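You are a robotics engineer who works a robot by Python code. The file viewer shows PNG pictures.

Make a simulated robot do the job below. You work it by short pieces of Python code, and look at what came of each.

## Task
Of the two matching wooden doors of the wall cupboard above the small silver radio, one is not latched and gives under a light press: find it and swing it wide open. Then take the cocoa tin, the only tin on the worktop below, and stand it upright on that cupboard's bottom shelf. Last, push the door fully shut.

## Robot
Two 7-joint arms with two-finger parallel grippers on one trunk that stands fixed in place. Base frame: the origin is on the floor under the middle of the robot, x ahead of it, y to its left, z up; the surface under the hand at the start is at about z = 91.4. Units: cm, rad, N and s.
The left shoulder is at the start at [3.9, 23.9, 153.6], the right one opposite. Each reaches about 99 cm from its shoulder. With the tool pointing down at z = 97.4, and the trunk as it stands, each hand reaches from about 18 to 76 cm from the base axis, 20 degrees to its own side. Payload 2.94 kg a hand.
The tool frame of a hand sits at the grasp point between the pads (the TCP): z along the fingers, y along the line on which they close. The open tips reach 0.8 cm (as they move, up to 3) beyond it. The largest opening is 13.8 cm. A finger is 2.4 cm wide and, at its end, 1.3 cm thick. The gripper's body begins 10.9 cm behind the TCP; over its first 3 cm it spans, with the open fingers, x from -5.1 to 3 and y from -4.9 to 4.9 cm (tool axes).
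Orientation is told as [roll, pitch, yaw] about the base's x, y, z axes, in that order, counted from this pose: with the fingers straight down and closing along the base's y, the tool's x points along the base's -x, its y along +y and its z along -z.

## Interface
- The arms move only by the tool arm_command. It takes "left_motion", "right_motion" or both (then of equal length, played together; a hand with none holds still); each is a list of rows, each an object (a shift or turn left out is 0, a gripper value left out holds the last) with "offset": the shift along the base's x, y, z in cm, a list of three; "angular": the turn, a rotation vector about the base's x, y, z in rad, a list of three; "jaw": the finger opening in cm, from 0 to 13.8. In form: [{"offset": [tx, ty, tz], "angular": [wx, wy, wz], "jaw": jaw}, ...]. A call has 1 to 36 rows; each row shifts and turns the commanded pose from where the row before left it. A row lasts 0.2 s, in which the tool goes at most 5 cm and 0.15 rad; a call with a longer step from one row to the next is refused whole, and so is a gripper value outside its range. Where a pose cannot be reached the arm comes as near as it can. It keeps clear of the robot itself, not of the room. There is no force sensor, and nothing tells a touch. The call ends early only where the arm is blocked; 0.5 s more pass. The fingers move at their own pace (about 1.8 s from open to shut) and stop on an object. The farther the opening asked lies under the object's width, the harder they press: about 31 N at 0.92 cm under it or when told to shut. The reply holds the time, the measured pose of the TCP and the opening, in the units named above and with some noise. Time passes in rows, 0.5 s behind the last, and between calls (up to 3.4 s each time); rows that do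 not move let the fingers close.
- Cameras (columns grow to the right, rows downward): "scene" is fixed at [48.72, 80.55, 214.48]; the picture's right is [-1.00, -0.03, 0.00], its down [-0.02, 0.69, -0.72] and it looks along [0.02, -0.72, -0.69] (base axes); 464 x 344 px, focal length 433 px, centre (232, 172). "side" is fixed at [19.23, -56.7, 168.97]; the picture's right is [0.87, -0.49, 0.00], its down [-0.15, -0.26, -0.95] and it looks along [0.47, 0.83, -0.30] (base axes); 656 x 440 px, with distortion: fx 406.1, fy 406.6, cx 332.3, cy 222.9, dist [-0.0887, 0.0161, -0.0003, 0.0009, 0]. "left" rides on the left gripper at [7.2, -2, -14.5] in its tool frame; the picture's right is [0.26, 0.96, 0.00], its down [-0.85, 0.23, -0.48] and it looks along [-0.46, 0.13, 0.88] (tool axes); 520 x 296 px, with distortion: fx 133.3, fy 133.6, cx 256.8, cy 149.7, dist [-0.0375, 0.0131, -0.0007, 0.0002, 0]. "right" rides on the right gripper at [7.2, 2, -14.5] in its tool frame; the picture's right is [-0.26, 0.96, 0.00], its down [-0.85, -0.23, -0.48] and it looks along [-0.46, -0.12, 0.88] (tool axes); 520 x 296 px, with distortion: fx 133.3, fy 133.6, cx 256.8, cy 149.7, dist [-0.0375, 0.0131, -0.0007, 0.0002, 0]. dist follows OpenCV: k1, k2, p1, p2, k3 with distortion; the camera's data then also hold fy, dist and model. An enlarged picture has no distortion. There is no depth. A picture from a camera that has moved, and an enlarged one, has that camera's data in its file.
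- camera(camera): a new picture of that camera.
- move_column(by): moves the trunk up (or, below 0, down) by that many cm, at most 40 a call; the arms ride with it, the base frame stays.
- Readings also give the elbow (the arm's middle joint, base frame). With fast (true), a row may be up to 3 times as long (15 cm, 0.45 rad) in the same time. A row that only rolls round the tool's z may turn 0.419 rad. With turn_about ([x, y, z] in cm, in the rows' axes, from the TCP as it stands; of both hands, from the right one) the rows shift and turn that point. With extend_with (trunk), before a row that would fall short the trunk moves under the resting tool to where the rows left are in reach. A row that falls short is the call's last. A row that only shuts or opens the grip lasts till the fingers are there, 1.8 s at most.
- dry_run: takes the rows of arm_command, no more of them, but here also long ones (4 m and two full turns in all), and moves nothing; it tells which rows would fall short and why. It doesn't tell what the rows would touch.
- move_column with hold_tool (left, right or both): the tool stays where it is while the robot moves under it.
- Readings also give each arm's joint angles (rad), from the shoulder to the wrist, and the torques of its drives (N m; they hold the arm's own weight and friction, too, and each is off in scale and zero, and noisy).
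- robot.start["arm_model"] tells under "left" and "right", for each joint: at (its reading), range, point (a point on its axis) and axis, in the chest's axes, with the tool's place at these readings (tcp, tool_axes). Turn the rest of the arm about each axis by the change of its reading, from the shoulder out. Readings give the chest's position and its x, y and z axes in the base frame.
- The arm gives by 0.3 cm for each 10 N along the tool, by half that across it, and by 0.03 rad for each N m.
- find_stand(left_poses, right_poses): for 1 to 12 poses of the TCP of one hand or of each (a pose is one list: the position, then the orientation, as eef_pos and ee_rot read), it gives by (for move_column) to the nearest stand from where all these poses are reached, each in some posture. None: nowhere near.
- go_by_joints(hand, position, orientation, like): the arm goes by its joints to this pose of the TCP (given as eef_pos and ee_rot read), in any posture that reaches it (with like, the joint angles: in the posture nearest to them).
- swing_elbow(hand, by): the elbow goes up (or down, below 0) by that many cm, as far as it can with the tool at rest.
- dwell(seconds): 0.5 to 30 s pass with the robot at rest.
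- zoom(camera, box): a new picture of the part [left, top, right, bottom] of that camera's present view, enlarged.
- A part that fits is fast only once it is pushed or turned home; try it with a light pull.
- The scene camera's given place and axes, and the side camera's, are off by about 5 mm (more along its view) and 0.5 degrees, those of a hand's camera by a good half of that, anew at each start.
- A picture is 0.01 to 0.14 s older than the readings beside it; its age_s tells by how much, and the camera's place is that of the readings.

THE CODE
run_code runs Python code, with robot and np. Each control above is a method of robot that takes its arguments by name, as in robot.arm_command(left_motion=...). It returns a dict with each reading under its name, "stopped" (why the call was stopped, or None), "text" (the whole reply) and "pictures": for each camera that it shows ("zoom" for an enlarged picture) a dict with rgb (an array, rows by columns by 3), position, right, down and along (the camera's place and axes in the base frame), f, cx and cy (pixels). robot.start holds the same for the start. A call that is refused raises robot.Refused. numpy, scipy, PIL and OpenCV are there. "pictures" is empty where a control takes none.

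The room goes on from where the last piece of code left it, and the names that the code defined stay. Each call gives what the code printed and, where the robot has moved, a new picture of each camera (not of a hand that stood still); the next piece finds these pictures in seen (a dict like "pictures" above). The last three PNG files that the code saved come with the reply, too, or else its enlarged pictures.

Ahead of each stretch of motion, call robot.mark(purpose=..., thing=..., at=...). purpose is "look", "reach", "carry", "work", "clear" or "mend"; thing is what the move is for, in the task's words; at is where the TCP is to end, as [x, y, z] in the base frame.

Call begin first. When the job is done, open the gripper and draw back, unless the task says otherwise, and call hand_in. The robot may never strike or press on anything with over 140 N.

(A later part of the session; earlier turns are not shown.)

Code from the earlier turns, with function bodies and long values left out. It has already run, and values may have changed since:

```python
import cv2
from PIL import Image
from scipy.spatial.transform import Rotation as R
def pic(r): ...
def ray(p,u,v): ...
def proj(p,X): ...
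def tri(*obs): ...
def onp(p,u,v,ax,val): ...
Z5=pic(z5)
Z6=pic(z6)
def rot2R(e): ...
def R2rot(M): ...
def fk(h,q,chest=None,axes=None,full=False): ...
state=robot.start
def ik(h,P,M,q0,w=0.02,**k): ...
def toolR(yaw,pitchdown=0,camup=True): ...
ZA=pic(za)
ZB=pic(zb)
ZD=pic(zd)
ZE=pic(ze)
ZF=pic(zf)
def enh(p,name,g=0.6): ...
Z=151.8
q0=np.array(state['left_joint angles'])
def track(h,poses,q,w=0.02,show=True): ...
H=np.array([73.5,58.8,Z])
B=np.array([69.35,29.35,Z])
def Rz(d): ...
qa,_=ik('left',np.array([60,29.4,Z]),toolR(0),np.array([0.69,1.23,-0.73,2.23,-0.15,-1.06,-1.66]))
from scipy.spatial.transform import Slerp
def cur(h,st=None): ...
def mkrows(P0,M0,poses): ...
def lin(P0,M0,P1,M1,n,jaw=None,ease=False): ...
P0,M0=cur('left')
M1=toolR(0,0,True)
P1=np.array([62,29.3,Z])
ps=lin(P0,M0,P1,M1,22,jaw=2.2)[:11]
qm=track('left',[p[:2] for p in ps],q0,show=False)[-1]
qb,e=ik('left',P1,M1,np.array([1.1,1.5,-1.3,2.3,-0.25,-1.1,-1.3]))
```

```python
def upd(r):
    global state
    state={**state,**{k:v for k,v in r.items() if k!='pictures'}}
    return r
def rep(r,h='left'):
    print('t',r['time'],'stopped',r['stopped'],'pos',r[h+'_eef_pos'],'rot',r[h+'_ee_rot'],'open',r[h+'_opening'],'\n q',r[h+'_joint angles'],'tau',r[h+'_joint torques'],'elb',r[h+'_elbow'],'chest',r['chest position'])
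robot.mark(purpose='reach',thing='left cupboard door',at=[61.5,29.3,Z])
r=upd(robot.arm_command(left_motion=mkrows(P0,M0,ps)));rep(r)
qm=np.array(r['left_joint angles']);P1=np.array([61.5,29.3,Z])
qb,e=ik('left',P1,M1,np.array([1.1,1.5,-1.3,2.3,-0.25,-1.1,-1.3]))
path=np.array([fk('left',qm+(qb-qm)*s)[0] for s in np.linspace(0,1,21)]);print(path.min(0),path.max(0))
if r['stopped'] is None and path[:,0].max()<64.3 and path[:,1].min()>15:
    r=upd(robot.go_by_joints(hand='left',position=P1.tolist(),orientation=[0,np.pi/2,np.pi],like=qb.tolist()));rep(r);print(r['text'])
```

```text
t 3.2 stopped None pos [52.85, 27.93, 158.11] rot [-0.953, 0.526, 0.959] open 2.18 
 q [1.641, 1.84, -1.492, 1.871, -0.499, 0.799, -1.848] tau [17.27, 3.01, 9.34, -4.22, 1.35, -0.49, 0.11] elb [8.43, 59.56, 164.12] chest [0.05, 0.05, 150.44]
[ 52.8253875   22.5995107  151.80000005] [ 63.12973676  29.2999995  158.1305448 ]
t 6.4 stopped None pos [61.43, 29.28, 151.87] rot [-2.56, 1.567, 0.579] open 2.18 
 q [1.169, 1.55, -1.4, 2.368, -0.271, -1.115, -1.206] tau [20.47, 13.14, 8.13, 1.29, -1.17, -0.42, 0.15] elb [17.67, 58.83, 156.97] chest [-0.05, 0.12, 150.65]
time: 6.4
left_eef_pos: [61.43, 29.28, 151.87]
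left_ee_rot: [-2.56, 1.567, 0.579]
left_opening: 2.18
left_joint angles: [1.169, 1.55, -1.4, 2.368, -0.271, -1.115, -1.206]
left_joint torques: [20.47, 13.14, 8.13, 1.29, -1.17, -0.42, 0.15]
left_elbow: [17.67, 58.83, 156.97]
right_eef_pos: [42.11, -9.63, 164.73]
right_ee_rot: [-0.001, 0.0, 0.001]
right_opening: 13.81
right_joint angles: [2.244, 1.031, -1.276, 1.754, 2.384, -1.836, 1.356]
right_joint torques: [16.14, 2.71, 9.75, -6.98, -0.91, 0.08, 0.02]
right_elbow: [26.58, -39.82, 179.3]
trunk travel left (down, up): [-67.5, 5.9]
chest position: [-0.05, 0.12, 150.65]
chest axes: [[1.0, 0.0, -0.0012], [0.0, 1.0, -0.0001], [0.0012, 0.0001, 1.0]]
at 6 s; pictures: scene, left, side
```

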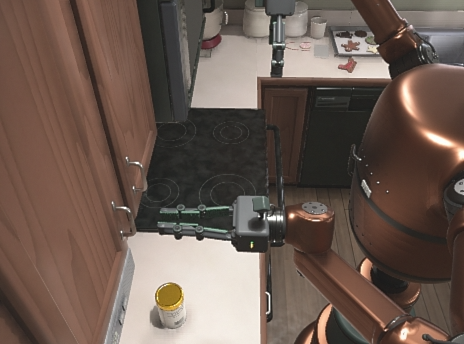

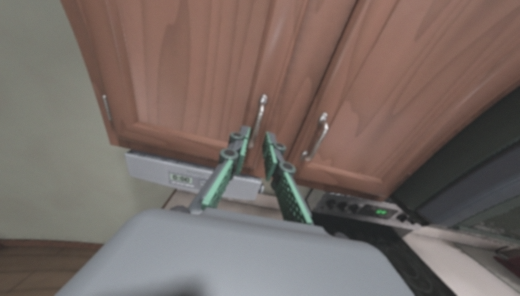

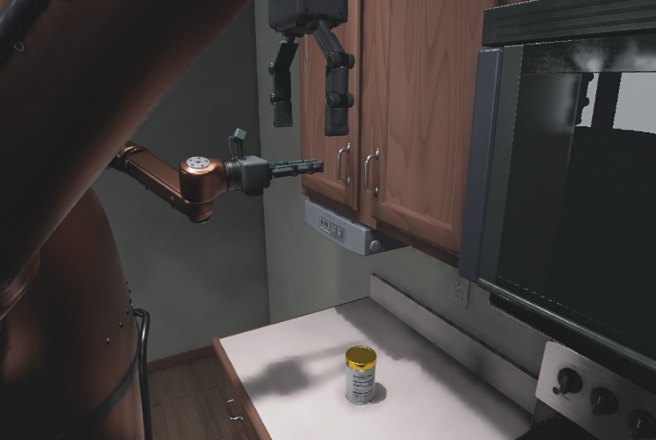

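```python
def zm(cam,box,name=None,g=0.75,s=2):
    p=pic(robot.zoom(camera=cam,box=box))
    if name:
        a=p['rgb'].astype(float);a=(a/np.percentile(a,99.7)).clip(0,1)**g
        Image.fromarray((a*255).astype('uint8')).resize((a.shape[1]*s,a.shape[0]*s),Image.LANCZOS).save(name)
    return p
A1=zm('scene',[100,180,200,255],'a.png');A2=zm('side',[290,135,390,202],'b.png');A3=zm('left',[205,85,345,175],'c.png',1)
print(cur('left'),fk('left',state['left_joint angles']))
```

```text
(array([ 61.43,  29.28, 151.87]), array([[-0.00317756, -0.00258934,  0.9999916 ],
       [-0.0020773 , -0.99999447, -0.00259595],
       [ 0.99999279, -0.00208553,  0.00317216]])) (array([ 61.36219244,  29.34313736, 151.86676868]), array([[-0.00226799, -0.00123891,  0.99999927],
       [-0.00143851, -0.99999921, -0.00124061],
       [ 0.9999988 , -0.00143956,  0.00226719]]))
at 6 s; pictures: a.png, b.png, c.png
```

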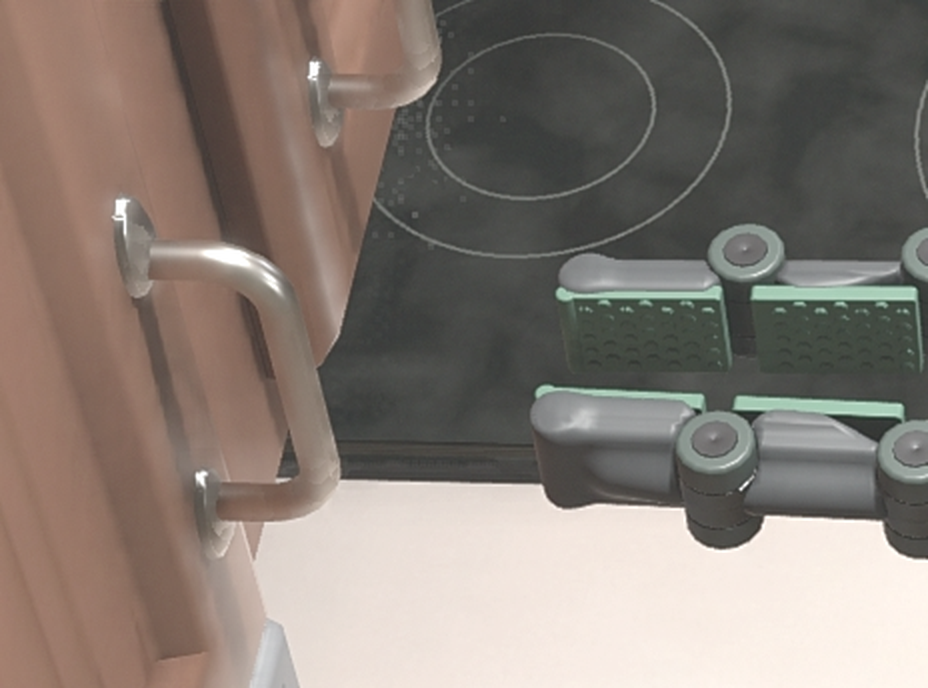

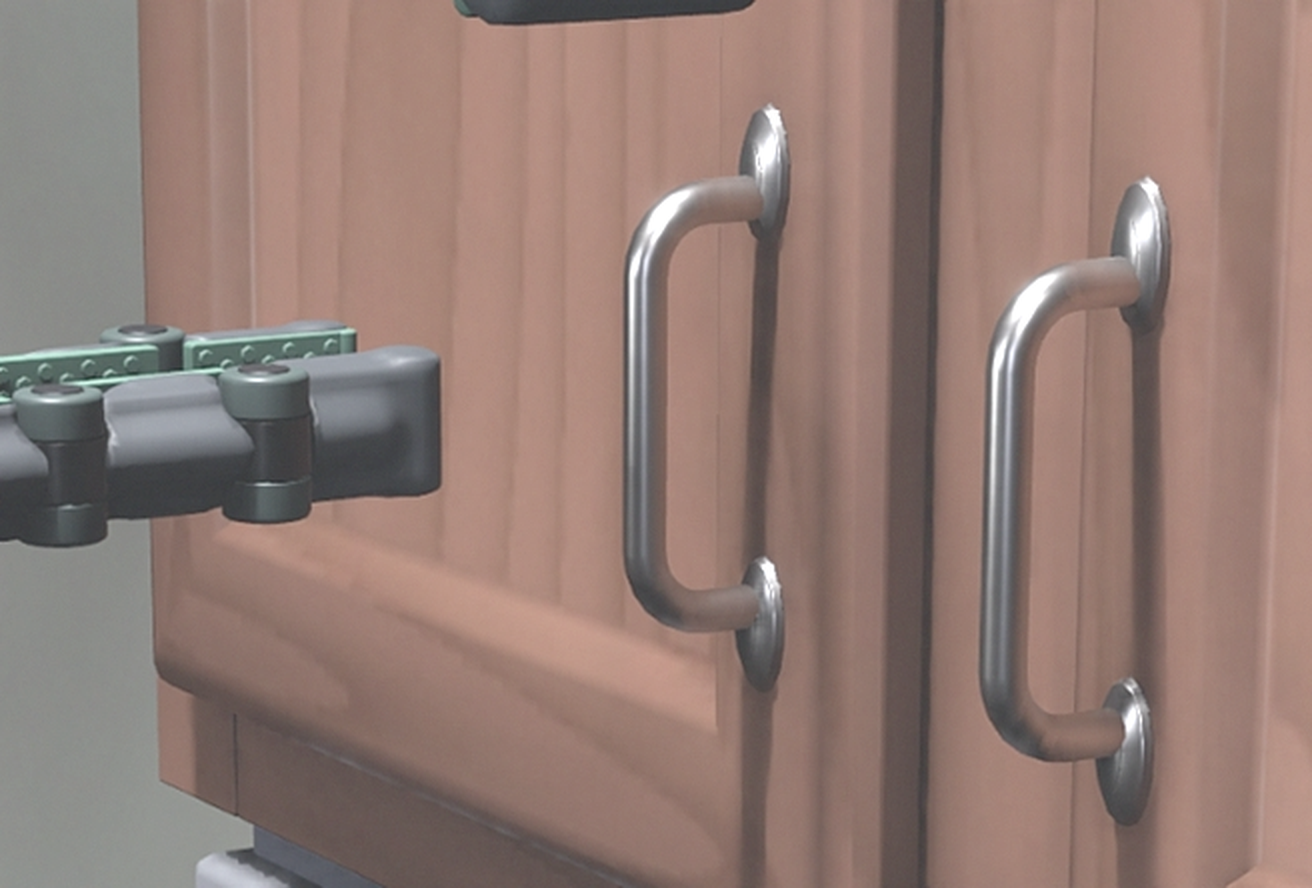

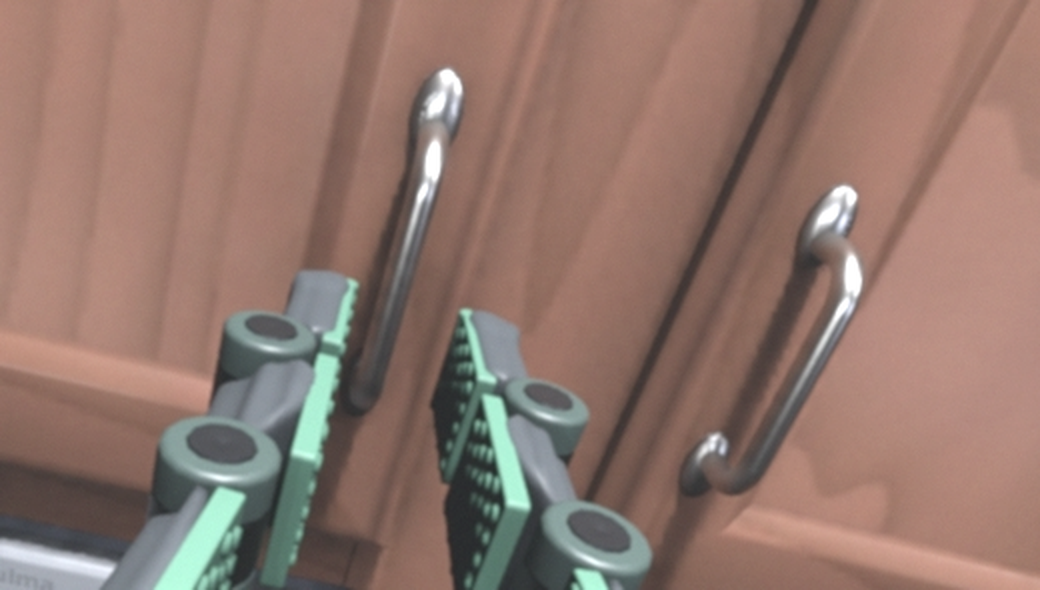

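```python
def t2(*o): return tri(*[(p,u/2,v/2) for p,u,v in o])
print('left tip pad top corner',t2((A1,540,390),(A2,352,330)),t2((A1,540,390),(A2,352,330),(A3,352,282)))
print('left finger knuckle top',t2((A1,714,440),(A2,142,329)),t2((A1,714,440),(A2,142,329),(A3,270,327)))
print('right finger knuckle top',t2((A1,745,248),(A2,266,369)),t2((A1,745,248),(A2,266,369),(A3,547,397)))
print('rosette top',t2((A1,122,198),(A2,769,104)),t2((A1,122,198),(A2,769,104),(A3,447,68)))
print('rosette bottom',t2((A1,219,558),(A2,764,691)),t2((A1,219,558),(A2,764,691),(A3,356,415)))
print('bar',t2((A1,282,300),(A2,649,250)),t2((A1,318,470),(A2,647,565)))
print('panel corner',t2((A1,206,653),(A2,717,733)))
print('hand cam only: knuckles',onp(A3,135,163.5,2,153.2),onp(A3,273.5,198.5,2,153.2),'tips',onp(A3,176,141,2,152.9),onp(A3,233,156,2,152.9),'rosette',onp(A3,223.5,34,0,72.1),onp(A3,178,207.5,0,72.1),'bar',onp(A3,205,130,0,69.35))
print(A3['position'])
```

```text
left tip pad top corner (array([ 63.94,  30.88, 153.66]), [0.38, 0.38]) (array([ 63.89,  30.72, 153.49]), [0.33, 0.47, 0.21])
left finger knuckle top (array([ 60.3 ,  32.19, 153.81]), [0.34, 0.34]) (array([ 60.24,  32.  , 153.64]), [0.3, 0.44, 0.21])
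right finger knuckle top (array([ 60.31,  27.16, 153.76]), [0.37, 0.37]) (array([ 60.26,  27.06, 153.61]), [0.3, 0.46, 0.2])
rosette top (array([ 71.92,  29.29, 157.4 ]), [0.47, 0.47]) (array([ 71.93,  29.27, 157.25]), [0.4, 0.57, 0.22])
rosette bottom (array([ 72.01,  29.46, 146.14]), [0.5, 0.5]) (array([ 71.98,  29.3 , 146.11]), [0.53, 0.49, 0.14])
bar (array([ 69.3 ,  29.48, 154.79]), [0.6, 0.6]) (array([ 69.38,  29.32, 148.96]), [0.39, 0.39])
panel corner (array([ 72.06,  31.17, 145.  ]), [0.42, 0.42])
hand cam only: knuckles [ 60.78  31.94 153.2 ] [ 60.71  26.88 153.2 ] tips [ 65.01  30.61 152.9 ] [ 64.96  28.   152.9 ] rosette [ 72.1   29.3  157.03] [ 72.1   29.15 146.03] bar [ 69.35  29.1  152.41]
[ 46.87  31.26 159.16]
at 6 s; pictures: none, as the robot has not moved
```

```python
print(onp(A1,531/2,415/2,2,153.4),onp(A1,557/2,293/2,2,153.6))
BOX_SC=[100,180,200,255];BOX_SD=[290,135,390,202]
def shift(pa,pb,box):
    l,t,r_,b=box
    a=cv2.cvtColor(pa['rgb'],cv2.COLOR_RGB2GRAY).astype('float32');bb=cv2.cvtColor(pb['rgb'],cv2.COLOR_RGB2GRAY).astype('float32')
    m=cv2.matchTemplate(bb,a[t:b,l:r_],cv2.TM_CCOEFF_NORMED);_,mx,_,(x,y)=cv2.minMaxLoc(m)
    sub=lambda u,v,w:0.5*(u-w)/(u-2*v+w)
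    try: dx=sub(*m[y,x-1:x+2]);dy=sub(*m[y-1:y+2,x])
    except Exception: dx=dy=0
    return round(float(x+dx-l),2),round(float(y+dy-t),2),round(mx,2)
cmd={'left':(P1.copy(),M1.copy())}
def go(h,poses,**k):
    P,M=cmd[h]
    r=upd(robot.arm_command(**{h+'_motion':mkrows(P,M,poses)},**k))
    cmd[h]=(np.array(poses[-1][0],float),poses[-1][1]);rep(r,h)
    if r['stopped']: print(r['text'])
    return r
robot.mark(purpose='work',thing='left cupboard door: light press',at=[69.6,29.05,Z])
xs=[63,65,66.8,68,68.7,69.1,69.4,69.6]
r=go('left',[([x,29.05 if i else 29.15,Z],M1) for i,x in enumerate(xs)])
B1=zm('scene',BOX_SC,'a.png');B2=zm('side',BOX_SD,'b.png');B3=zm('left',[205,85,345,175],'c.png',1)
print('L',shift(A1,B1,[50,90,110,140]),shift(A2,B2,[340,45,400,115]),'R',shift(A1,B1,[145,20,215,75]),shift(A2,B2,[520,80,595,170]))
```

```text
[ 63.73  31.58 153.4 ] [ 63.64  28.6  153.6 ]
t 8.2 stopped None pos [69.37, 28.91, 151.73] rot [-2.628, 1.567, 0.513] open 2.18 
 q [1.206, 1.401, -1.375, 2.122, -0.229, -1.009, -1.237] tau [25.61, 13.24, 9.86, -0.33, -1.04, -0.29, 0.13] elb [22.96, 57.1, 155.23] chest [-0.04, 0.14, 150.65]
L (0.02, -0.01, 1.0) (-0.01, 0.03, 1.0) R (-0.01, 0.0, 1.0) (-0.01, -0.01, 1.0)
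at 8 s; pictures: scene, left, side, a.png, b.png, c.png
```

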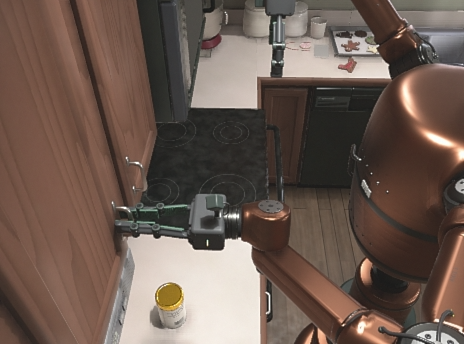

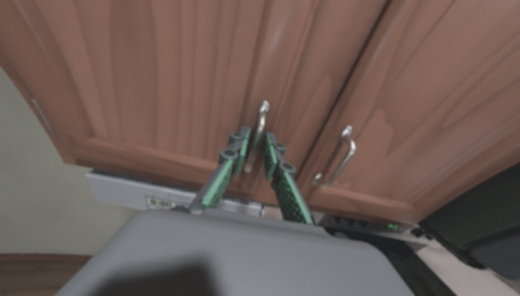

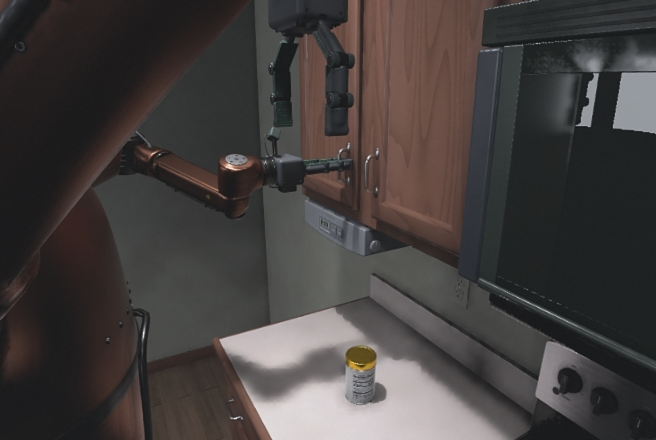

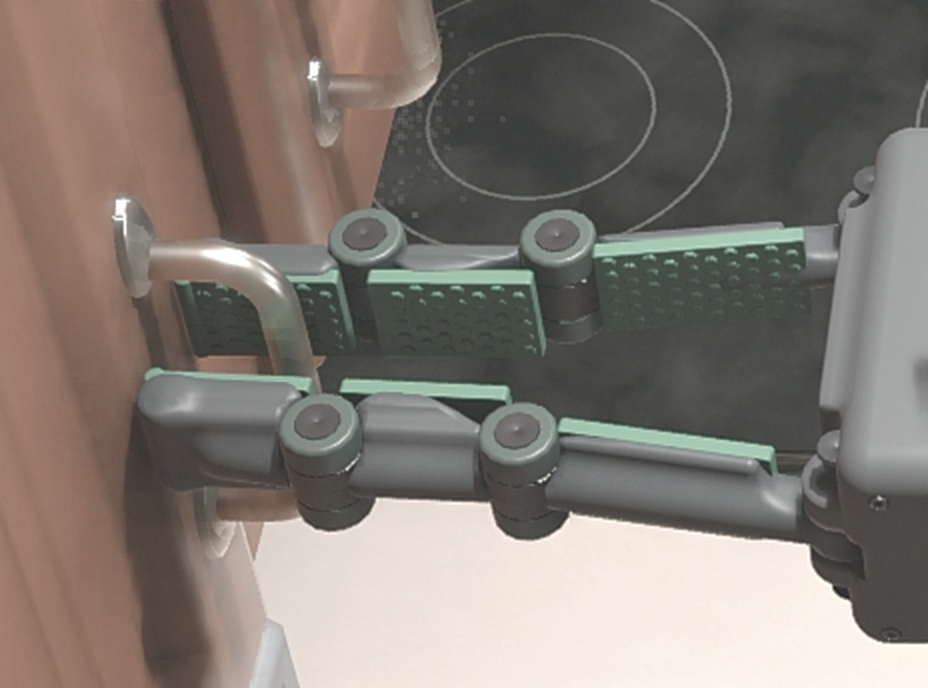

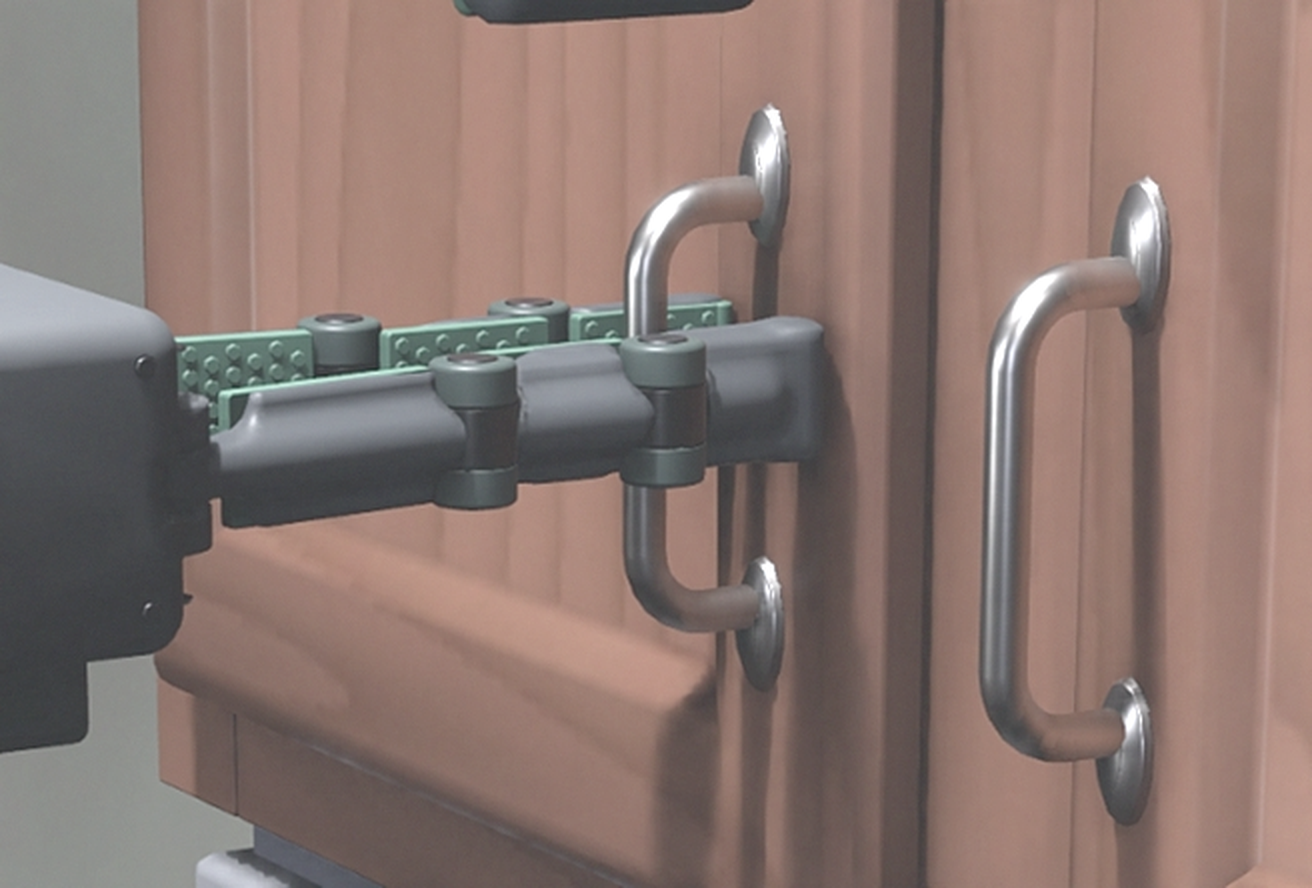

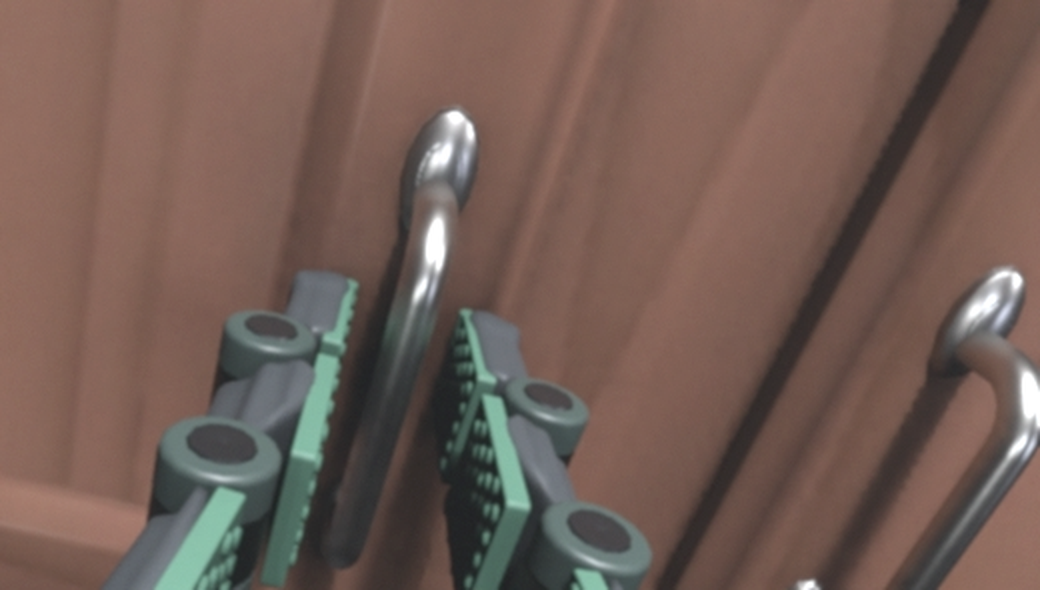

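```python
log=[dict(state)]
def jac(h,q):
    P,M,pts,ax=fk(h,q,full=True)
    return np.array([np.cross(ax[i],(P-pts[i])/100) for i in range(7)])
r=go('left',[([69.75,29.05,Z],M1),([69.9,29.05,Z],M1)])
C1=zm('scene',BOX_SC,'a.png');C2=zm('side',BOX_SD,'b.png')
print('L',shift(A1,C1,[50,90,110,140]),shift(A2,C2,[340,45,400,115]),'R',shift(A1,C1,[145,20,215,75]),shift(A2,C2,[520,80,595,170]))
print('finger',shift(B1,C1,[135,190,185,240]),shift(B2,C2,[305,165,360,245]))
J=jac('left',state['left_joint angles']);dt=np.array(state['left_joint torques'])-log[0]['left_joint torques']
print(J.round(2),dt,np.linalg.lstsq(J,dt,rcond=None)[0])
```

```text
t 8.8 stopped None pos [69.53, 29.02, 151.79] rot [-2.161, 1.571, 0.98] open 2.18 
 q [1.206, 1.4, -1.375, 2.117, -0.227, -1.005, -1.239] tau [28.54, 13.92, 9.88, -1.73, -1.08, -0.47, 0.09] elb [22.83, 56.76, 155.37] chest [0.09, 0.14, 150.54]
L (0.02, -0.01, 1.0) (-0.01, 0.03, 1.0) R (-0.01, -0.0, 1.0) (-0.01, 0.0, 1.0)
finger (-1.67, 0.18, 0.96) (0.97, 0.22, 0.97)
[[ 0.02 -0.2   0.65]
 [-0.04  0.59  0.2 ]
 [ 0.01 -0.07  0.57]
 [-0.27 -0.46 -0.04]
 [ 0.06  0.1  -0.19]
 [ 0.   -0.24 -0.08]
 [-0.    0.    0.  ]] [ 2.93  0.68  0.02 -1.4  -0.04 -0.18 -0.04] [4.68216431 0.14371867 2.50572749]
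at 9 s; pictures: scene, left, side, a.png, b.png
```

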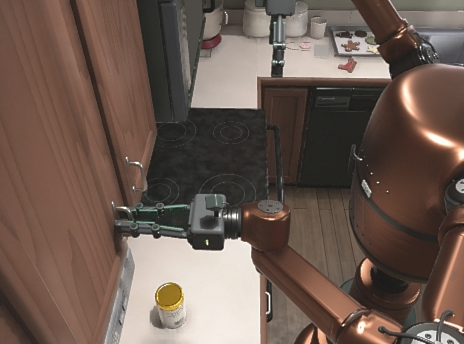

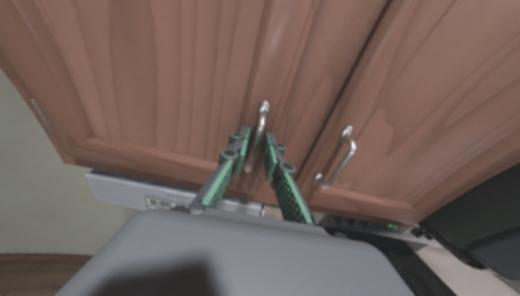

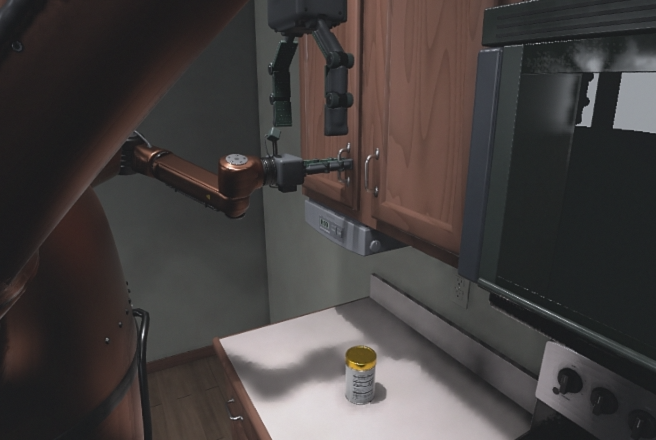

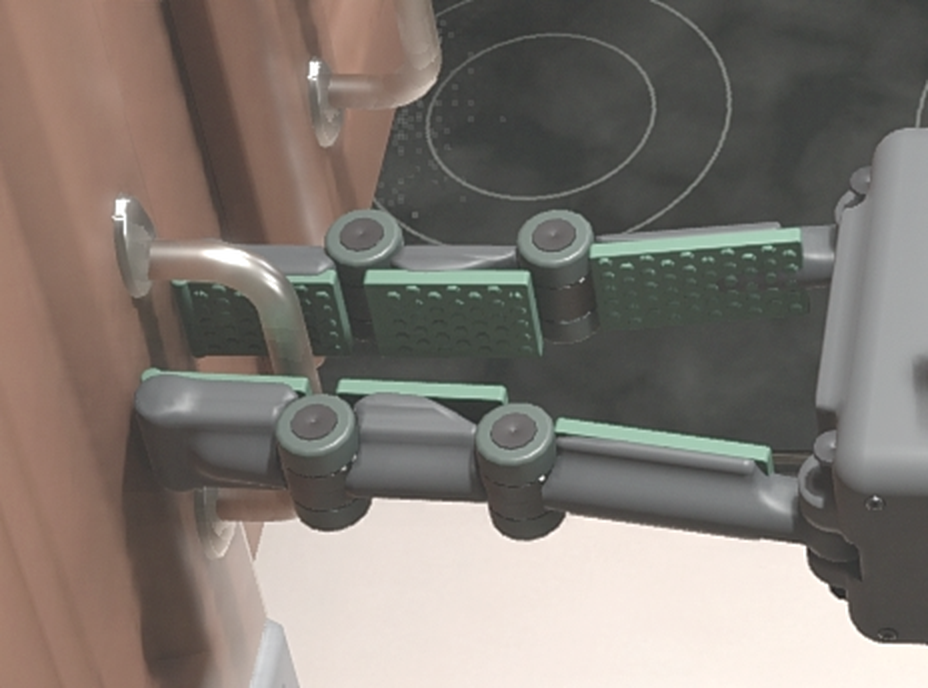

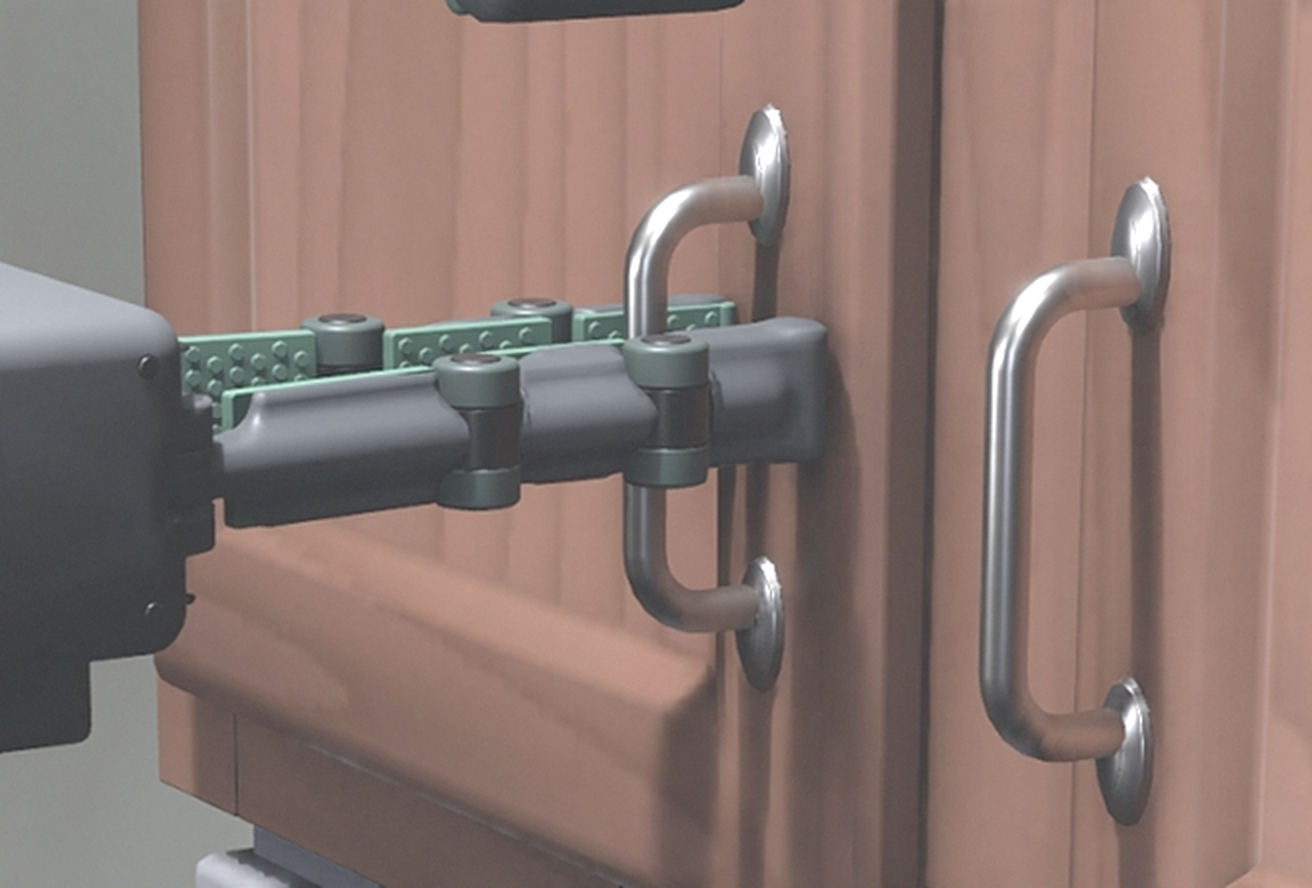

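```python
log.append(dict(state))
r=go('left',[([70.1,29.05,Z],M1)])
D1=zm('scene',BOX_SC,'a.png');D2=zm('side',BOX_SD)
print('L',shift(A1,D1,[50,90,110,140]),shift(A2,D2,[340,45,400,115]),'R',shift(A1,D1,[145,20,215,75]),shift(A2,D2,[520,80,595,170]))
print('finger',shift(C1,D1,[135,190,185,240]),shift(C2,D2,[305,165,360,245]))
dt=np.array(state['left_joint torques'])-log[0]['left_joint torques']
print(dt,np.linalg.lstsq(J,dt,rcond=None)[0])
```

```text
t 9.4 stopped None pos [69.53, 29.02, 151.79] rot [-1.762, 1.572, 1.376] open 2.18 
 q [1.208, 1.398, -1.375, 2.115, -0.225, -1.002, -1.241] tau [28.76, 14.03, 10.95, -3.49, -1.0, -0.4, 0.05] elb [22.83, 56.76, 155.37] chest [-0.15, -0.01, 150.59]
L (0.02, -0.01, 1.0) (-0.01, 0.03, 1.0) R (-0.01, 0.0, 1.0) (-0.01, -0.0, 1.0)
finger (-0.16, -0.01, 0.98) (0.02, -0.09, 1.0)
[ 3.15  0.79  1.09 -3.16  0.04 -0.11 -0.08] [10.31431064  0.43271933  3.44193218]
at 9 s; pictures: scene, left, side, a.png
```

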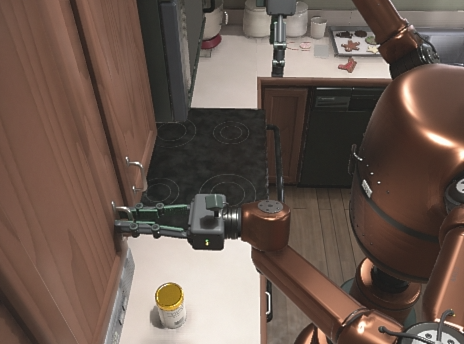

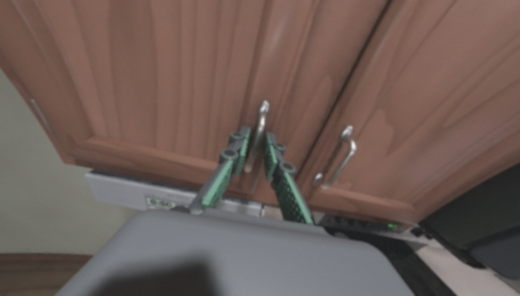

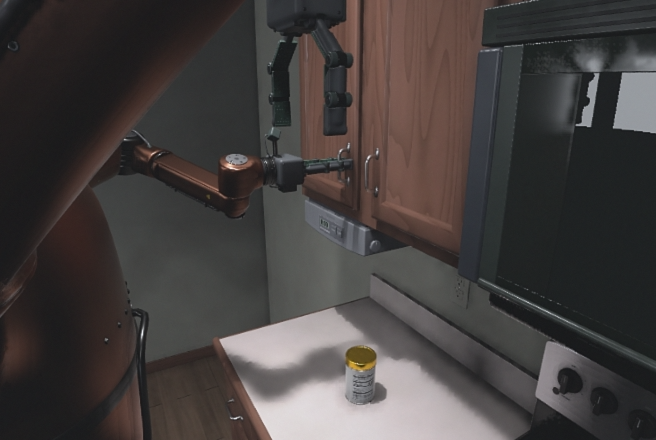

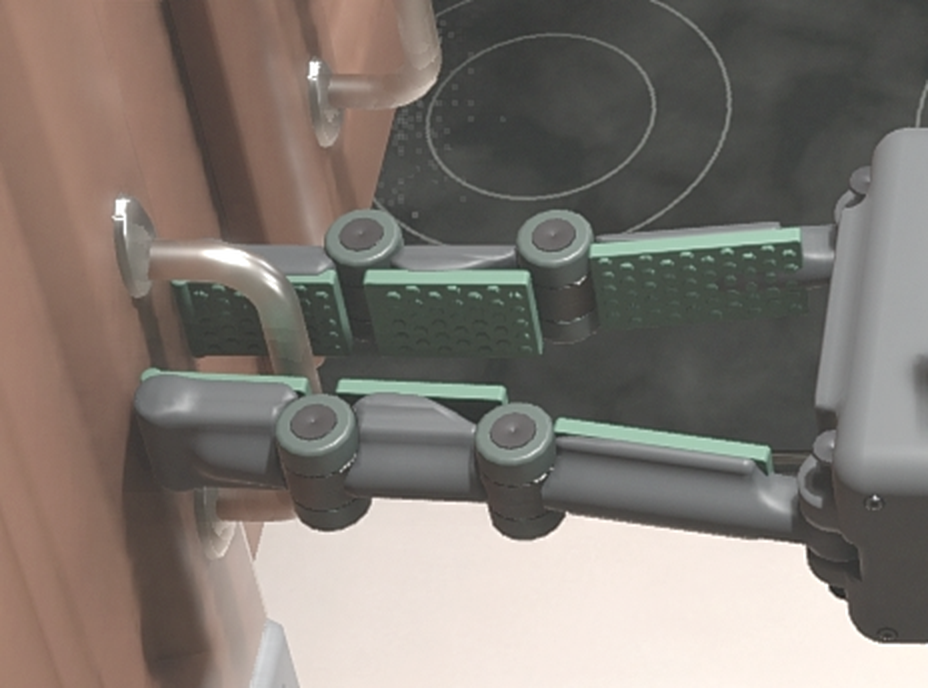

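```python
print('R rosette',t2((A1,316,59),(A2,1147,177),(A3,845,184)),t2((A1,316,59),(A2,1147,177)), 'bottom',tri((A2,1129/2,825/2),(A3,692/2,495/2)))
print('hand cam', onp(A3,845/2,184/2,0,72.1),onp(A3,692/2,495/2,0,72.1),onp(B3,1010/2,267/2,0,72.1),onp(B3,457/2,107/2,0,72.1))
print('microwave corner',tri((ZA,216,262),(ZB,205,256)),tri((ZA,247,259),(ZB,256,281)))
HR=np.array([73.4,-12.0,Z]);BR=np.array([69.35,17.0,Z])
PR0,MR0=cur('right');qr0=np.array(state['right_joint angles'])
MR1=toolR(0,0,False);PR1=np.array([62.5,17.0,Z])
psR=lin(PR0,MR0,PR1,MR1,15,jaw=2.2,ease=True)
qs=track('right',[p[:2] for p in psR],qr0)
arc=[(HR+Rz(a)@(BR-HR)-1.2*toolR(a,0,False)[:,2],toolR(a,0,False)) for a in np.arange(0,91,7.5)]
track('right',arc,qs[-1])
print(robot.dry_run(right_motion=mkrows(PR0,MR0,psR+arc))['text'])
```

```text
R rosette (array([ 71.24,  19.38, 155.92]), [3.92, 2.72, 1.88]) (array([ 71.98,  20.81, 155.33]), [3.14, 3.14]) bottom (array([ 72.28,  17.06, 146.18]), [0.23, 0.23])
hand cam [ 72.1   17.29 157.03] [ 72.1   17.11 146.01] [ 72.1   17.25 157.02] [ 72.1   29.18 157.04]
microwave corner (array([ 67.7 , -14.04, 141.13]), [0.6, 0.6]) (array([ 65.51, -18.02, 140.43]), [1.32, 1.32])
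[ 42.8  -8.6 164.3] [ 2.25  1.02 -1.28  1.78  2.33 -1.79  1.37] err 0.00 elb [ 27. -39. 179.] wr [ 41.  -9. 190.]
[ 43.8  -7.3 163.7] [ 2.25  1.   -1.29  1.83  2.25 -1.74  1.39] err 0.00 elb [ 27. -39. 179.] wr [ 40.  -7. 189.]
[ 45.   -5.7 162.9] [ 2.25  0.99 -1.3   1.88  2.16 -1.67  1.43] err 0.00 elb [ 27. -38. 180.] wr [ 39.  -6. 188.]
[ 46.4  -3.9 162. ] [ 2.25  0.96 -1.32  1.94  2.05 -1.61  1.49] err 0.00 elb [ 27. -38. 180.] wr [ 38.  -4. 186.]
[ 48.   -1.9 161. ] [ 2.25  0.93 -1.35  2.    1.91 -1.54  1.56] err 0.00 elb [ 28. -36. 180.] wr [ 37.  -2. 184.]
[ 49.6   0.3 160. ] [ 2.25  0.89 -1.39  2.06  1.75 -1.49  1.66] err 0.00 elb [ 29. -35. 180.] wr [ 35.   0. 181.]
[ 51.4   2.5 158.9] [ 2.24  0.83 -1.44  2.1   1.57 -1.46  1.77] err 0.00 elb [ 30. -33. 179.] wr [ 34.   3. 178.]
[ 53.1   4.8 157.7] [ 2.23  0.76 -1.51  2.13  1.38 -1.45  1.88] err 0.00 elb [ 31. -31. 179.] wr [ 34.   5. 175.]
[ 54.9   7.1 156.6] [ 2.22  0.68 -1.58  2.13  1.18 -1.47  1.99] err 0.00 elb [ 32. -28. 178.] wr [ 33.   7. 171.]
[ 56.5   9.2 155.6] [ 2.2   0.6  -1.65  2.1   1.01 -1.5   2.08] err 0.00 elb [ 33. -25. 177.] wr [ 33.   9. 167.]
[ 58.1  11.2 154.6] [ 2.18  0.51 -1.72  2.06  0.86 -1.53  2.16] err 0.00 elb [ 34. -22. 175.] wr [ 34.  11. 163.]
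[ 59.5  13.1 153.7] [ 2.16  0.43 -1.79  2.    0.74 -1.56  2.22] err 0.00 elb [ 35. -20. 174.] wr [ 34.  13. 160.]
[ 60.7  14.6 152.9] [ 2.15  0.36 -1.85  1.93  0.64 -1.59  2.27] err 0.00 elb [ 36. -17. 172.] wr [ 35.  15. 156.]
[ 61.7  16.  152.3] [ 2.13  0.3  -1.9   1.86  0.58 -1.61  2.31] err 0.00 elb [ 36. -15. 171.] wr [ 36.  16. 154.]
[ 62.5  17.  151.8] [ 2.12  0.24 -1.94  1.8   0.53 -1.63  2.33] err 0.00 elb [ 36. -14. 170.] wr [ 37.  17. 152.]
[ 68.1  17.  151.8] [ 2.08  0.24 -1.98  1.64  0.49 -1.49  2.3 ] err 0.00 elb [ 37. -14. 168.] wr [ 42.  17. 152.]
[ 64.4  16.1 151.8] [ 2.1   0.34 -1.99  1.85  0.37 -1.48  2.35] err 0.00 elb [ 37. -18. 170.] wr [ 39.  13. 152.]
[ 60.8  14.7 151.8] [ 2.1   0.45 -2.02  2.02  0.23 -1.46  2.39] err 0.00 elb [ 37. -21. 172.] wr [ 36.   8. 152.]
[ 57.5  12.8 151.8] [ 2.1   0.57 -2.06  2.17  0.06 -1.41  2.42] err 0.00 elb [ 36. -26. 173.] wr [ 34.   3. 152.]
[ 54.4  10.5 151.8] [ 2.09  0.69 -2.11  2.28 -0.13 -1.33  2.43] err 0.00 elb [ 35. -30. 173.] wr [ 32.  -2. 152.]
[ 51.6   7.8 151.8] [ 2.07  0.84 -2.16  2.36 -0.35 -1.21  2.45] err 0.00 elb [ 34. -36. 173.] wr [ 31.  -8. 152.]
[ 49.2   4.8 151.8] [ 2.04  1.02 -2.2   2.4  -0.59 -1.02  2.51] err 0.00 elb [ 31. -42. 172.] wr [ 31. -13. 152.]
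[ 47.2   1.5 151.8] [ 2.    1.21 -2.2   2.38 -0.88 -0.78  2.65] err 0.00 elb [ 27. -48. 170.] wr [ 32. -19. 152.]
[ 45.7  -2.  151.8] [ 1.89  1.41 -2.04  2.32 -1.3  -0.51  3.  ] err 0.00 elb [ 22. -54. 167.] wr [ 33. -24. 152.]
[ 44.6  -5.8 151.8] [ 0.57  1.26 -0.57  2.27 -0.84  0.22  2.24] err 0.00 elb [ 18. -58. 143.] wr [ 35. -29. 152.]
[ 44.   -9.6 151.8] [ 0.41  1.18 -0.35  2.17 -0.68  0.53  2.06] err 0.00 elb [ 15. -58. 139.] wr [ 37. -34. 152.]
[ 44.  -13.4 151.8] [ 0.38  1.15 -0.27  2.04 -0.56  0.8   1.95] err 0.00 elb [ 15. -58. 137.] wr [ 41. -39. 152.]
[ 44.4 -17.3 151.8] [ 0.41  1.14 -0.26  1.88 -0.47  1.06  1.87] err 0.00 elb [ 16. -57. 138.] wr [ 44. -43. 152.]
right hand would fall short: row 25 (row 25: joint 7 at its end (1 is at the shoulder); short by 3.2 cm and 0.105 rad; another posture of the arm reaches the last pose; with extend_with the robot looks for a place from which the rows are in reach)
at 9 s; pictures: scene, side
```

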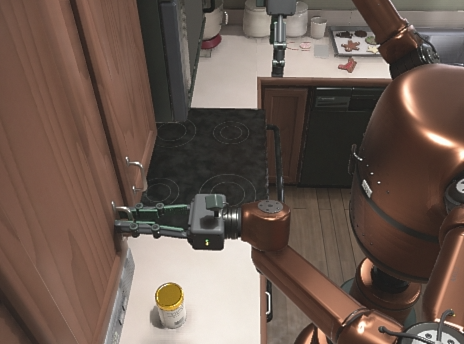

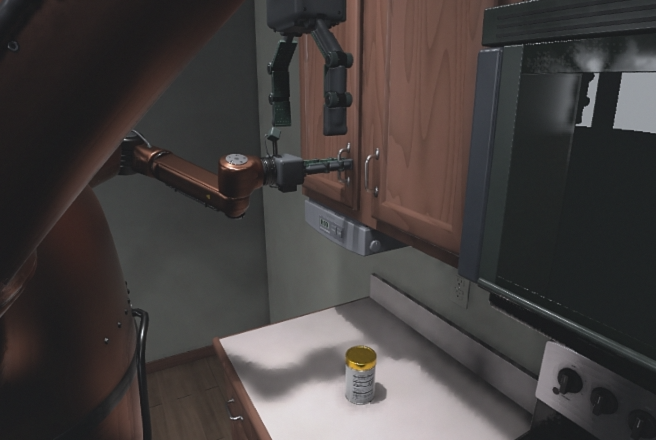

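```python
MR1=toolR(0,0,True);PR1=np.array([63.5,17.05,Z])
def ease(n,k=0.3):
    s=np.arange(1,n+1)/n;return (1-k)*s+k*(0.5-0.5*np.cos(np.pi*s))
rv=R.from_matrix(MR1@MR0.T).as_rotvec();th=np.linalg.norm(rv);ax=rv/th
if (R.from_rotvec(ax*1.5).as_matrix()@MR0)[1,2]<0: ax,th=-ax,2*np.pi-th
psR=[(PR0+(PR1-PR0)*s,R.from_rotvec(ax*th*s).as_matrix()@MR0,2.2) for s in ease(25,0.25)]
qs=track('right',[p[:2] for p in psR],qr0)
arc=[(HR+Rz(a)@(BR-HR)-1.0*toolR(a)[:,2],toolR(a)) for a in np.arange(0,91,5)]
track('right',arc,qs[-1])
print(robot.dry_run(right_motion=mkrows(PR0,MR0,psR))['text'])
print(robot.dry_run(right_motion=mkrows(PR0,MR0,psR[2::2]+arc))['text'])
```

```text
[ 42.7  -8.8 164.4] [ 2.23  1.04 -1.28  1.75  2.38 -1.77  1.41] err 0.00 elb [ 26. -40. 179.] wr [ 43. -11. 190.]
[ 43.4  -8.  164. ] [ 2.21  1.06 -1.28  1.77  2.38 -1.7   1.46] err 0.00 elb [ 26. -41. 178.] wr [ 43. -12. 189.]
[ 44.1  -7.  163.5] [ 2.2   1.08 -1.29  1.78  2.38 -1.62  1.53] err 0.00 elb [ 26. -42. 178.] wr [ 44. -13. 189.]
[ 44.9  -6.  163. ] [ 2.18  1.11 -1.29  1.81  2.37 -1.52  1.6 ] err 0.00 elb [ 26. -43. 177.] wr [ 44. -14. 188.]
[ 45.7  -5.  162.5] [ 2.16  1.14 -1.3   1.85  2.35 -1.42  1.67] err 0.00 elb [ 26. -44. 177.] wr [ 44. -14. 186.]
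[ 46.6  -3.9 162. ] [ 2.14  1.16 -1.31  1.89  2.33 -1.3   1.76] err 0.00 elb [ 26. -45. 176.] wr [ 44. -15. 185.]
[ 47.5  -2.8 161.5] [ 2.13  1.19 -1.33  1.95  2.29 -1.18  1.86] err 0.00 elb [ 25. -46. 176.] wr [ 44. -16. 183.]
[ 48.4  -1.7 160.9] [ 2.11  1.22 -1.36  2.01  2.24 -1.04  1.98] err 0.00 elb [ 25. -46. 175.] wr [ 43. -16. 181.]
[ 49.3  -0.5 160.4] [ 2.11  1.24 -1.4   2.08  2.15 -0.9   2.12] err 0.00 elb [ 25. -47. 175.] wr [ 43. -16. 179.]
[ 50.3   0.7 159.8] [ 2.11  1.25 -1.45  2.15  2.02 -0.74  2.32] err 0.00 elb [ 24. -47. 174.] wr [ 42. -16. 177.]
[ 51.3   1.9 159.2] [ 2.1   1.25 -1.52  2.22  1.79 -0.6   2.59] err 0.00 elb [ 25. -48. 174.] wr [ 41. -16. 175.]
[ 52.3   3.1 158.6] [ 2.02  1.24 -1.52  2.28  1.43 -0.54  2.96] err 0.00 elb [ 26. -48. 172.] wr [ 40. -15. 172.]
[ 53.2   4.3 158. ] [ 1.29  0.87 -0.67  2.29  1.11 -1.18  3.  ] err 0.00 elb [ 36. -44. 151.] wr [ 39. -14. 170.]
[ 54.2   5.5 157.4] [ 1.12  0.56 -0.51  2.3   0.85 -1.43  3.  ] err 0.00 elb [ 38. -36. 141.] wr [ 39. -12. 168.]
[ 55.2   6.7 156.8] [ 1.03  0.36 -0.48  2.29  0.6  -1.53  3.  ] err 0.00 elb [ 37. -30. 136.] wr [ 38. -10. 165.]
[ 56.2   7.9 156.2] [ 0.96  0.19 -0.49  2.26  0.36 -1.56  3.  ] err 0.00 elb [ 36. -25. 132.] wr [ 37.  -8. 163.]
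[ 57.1   9.1 155.7] [ 0.9   0.04 -0.51  2.21  0.13 -1.53  3.  ] err 0.00 elb [ 33. -20. 129.] wr [ 37.  -6. 161.]
[ 58.   10.2 155.1] [ 0.83 -0.11 -0.52  2.14 -0.08 -1.47  3.  ] err 0.00 elb [ 30. -15. 127.] wr [ 36.  -3. 159.]
[ 58.9  11.3 154.6] [ 0.75 -0.26 -0.52  2.06 -0.28 -1.38  3.  ] err 0.00 elb [ 26. -10. 125.] wr [ 36.   0. 157.]
[ 59.8  12.4 154.1] [ 0.68 -0.4  -0.5   1.98 -0.44 -1.26  3.  ] err 0.68 elb [ 23.  -6. 125.] wr [ 36.   2. 156.]
[ 60.6  13.4 153.6] [ 0.65 -0.4  -0.48  1.97 -0.44 -1.18  3.  ] err 4.13 elb [ 22.  -7. 124.] wr [ 37.   2. 155.]
[ 61.4  14.4 153.1] [ 0.62 -0.4  -0.46  1.95 -0.43 -1.11  3.  ] err 7.44 elb [ 22.  -7. 124.] wr [ 38.   1. 153.]
[ 62.1  15.3 152.6] [ 0.6  -0.4  -0.44  1.94 -0.42 -1.05  3.  ] err 10.60 elb [ 21.  -7. 123.] wr [ 39.   1. 152.]
[ 62.8  16.2 152.2] [ 0.58 -0.4  -0.42  1.93 -0.39 -0.99  3.  ] err 13.57 elb [ 21.  -7. 123.] wr [ 40.  -0. 151.]
[ 63.5  17.  151.8] [ 0.56 -0.4  -0.39  1.91 -0.37 -0.93  3.  ] err 16.36 elb [ 20.  -7. 123.] wr [ 41.  -1. 150.]
[ 68.4  17.  151.8] [ 0.68 -0.4  -0.26  1.76 -0.31 -0.86  3.  ] err 15.91 elb [ 23.  -7. 125.] wr [ 46.  -0. 150.]
[ 65.8  16.4 151.8] [ 0.62 -0.4  -0.32  1.84 -0.29 -0.89  3.  ] err 13.96 elb [ 22.  -7. 124.] wr [ 44.  -1. 150.]
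[ 63.4  15.7 151.8] [ 0.56 -0.4  -0.37  1.93 -0.26 -0.93  3.  ] err 11.96 elb [ 20.  -7. 122.] wr [ 42.  -1. 150.]
[ 61.   14.7 151.8] [ 0.5  -0.4  -0.42  2.01 -0.24 -0.96  3.  ] err 9.91 elb [ 19.  -8. 122.] wr [ 40.  -2. 149.]
[ 58.7  13.5 151.8] [ 0.45 -0.4  -0.46  2.09 -0.22 -1.01  3.  ] err 7.83 elb [ 17.  -8. 121.] wr [ 37.  -3. 149.]
[ 56.6  12.1 151.8] [ 0.42 -0.4  -0.49  2.17 -0.19 -1.07  3.  ] err 5.75 elb [ 16.  -8. 120.] wr [ 35.  -4. 150.]
[ 54.5  10.6 151.8] [ 0.39 -0.4  -0.51  2.25 -0.14 -1.14  3.  ] err 3.71 elb [ 16.  -8. 120.] wr [ 34.  -5. 150.]
[ 52.6   8.9 151.8] [ 0.38 -0.4  -0.5   2.33 -0.09 -1.24  3.  ] err 1.77 elb [ 16.  -8. 120.] wr [ 32.  -7. 151.]
[ 50.9   7.  151.8] [ 0.4  -0.4  -0.47  2.41 -0.   -1.35  3.  ] err 0.03 elb [ 16.  -8. 120.] wr [ 31. -10. 152.]
[ 49.3   4.9 151.8] [ 0.41 -0.35 -0.38  2.5   0.18 -1.44  2.99] err 0.00 elb [ 17. -10. 119.] wr [ 31. -13. 152.]
[ 47.9   2.8 151.8] [ 0.46 -0.4  -0.19  2.51  0.38 -1.56  2.87] err 1.60 elb [ 18.  -8. 121.] wr [ 33. -16. 152.]
[ 46.7   0.5 151.8] [ 0.53 -0.4   0.03  2.51  0.63 -1.69  2.82] err 2.80 elb [ 20.  -9. 122.] wr [ 35. -20. 152.]
[ 45.8  -1.9 151.8] [ 0.61 -0.4   0.26  2.51  0.86 -1.85  2.8 ] err 3.00 elb [ 22.  -9. 123.] wr [ 37. -24. 152.]
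[ 45.   -4.3 151.8] [ 0.49  0.07  0.16  2.51  1.22 -1.5   3.  ] err 2.40 elb [ 23. -26. 119.] wr [ 37. -28. 152.]
[ 44.4  -6.8 151.8] [ 0.45  0.19  0.23  2.51  1.42 -1.45  3.  ] err 1.02 elb [ 22. -31. 119.] wr [ 37. -31. 152.]
[ 44.1  -9.4 151.8] [ 0.45  0.24  0.33  2.48  1.59 -1.48  2.97] err 0.00 elb [ 22. -33. 119.] wr [ 37. -34. 152.]
[ 44.  -11.9 151.8] [ 0.47  0.28  0.42  2.39  1.77 -1.54  2.91] err 0.00 elb [ 22. -35. 120.] wr [ 40. -37. 152.]
[ 44.1 -14.5 151.8] [ 0.5   0.32  0.48  2.28  1.92 -1.61  2.86] err 0.00 elb [ 23. -36. 121.] wr [ 42. -40. 152.]
[ 44.4 -17.1 151.8] [ 0.53  0.36  0.52  2.16  2.03 -1.68  2.8 ] err 0.00 elb [ 24. -37. 123.] wr [ 44. -43. 152.]
right hand would fall short: row 20, 21, 22, 23, 24, 25 (row 20: the arm would meet the robot's body; short by 1.3 cm and 0.122 rad; another posture of the arm reaches the last pose; with extend_with the robot looks for a place from which the rows are in reach)
right hand would fall short: row 10, 11, 12, 13, 14, 15, 16, 17, 18, 19, 20, 21, 22, 23, 24, 25, 26, 27, 28, 29, 30, 31 (row 10: the arm would meet the robot's body; short by 2.7 cm and 0.244 rad; another posture of the arm reaches the last pose; with extend_with the robot looks for a place from which the rows are in reach)
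at 9 s; pictures: scene, side
```

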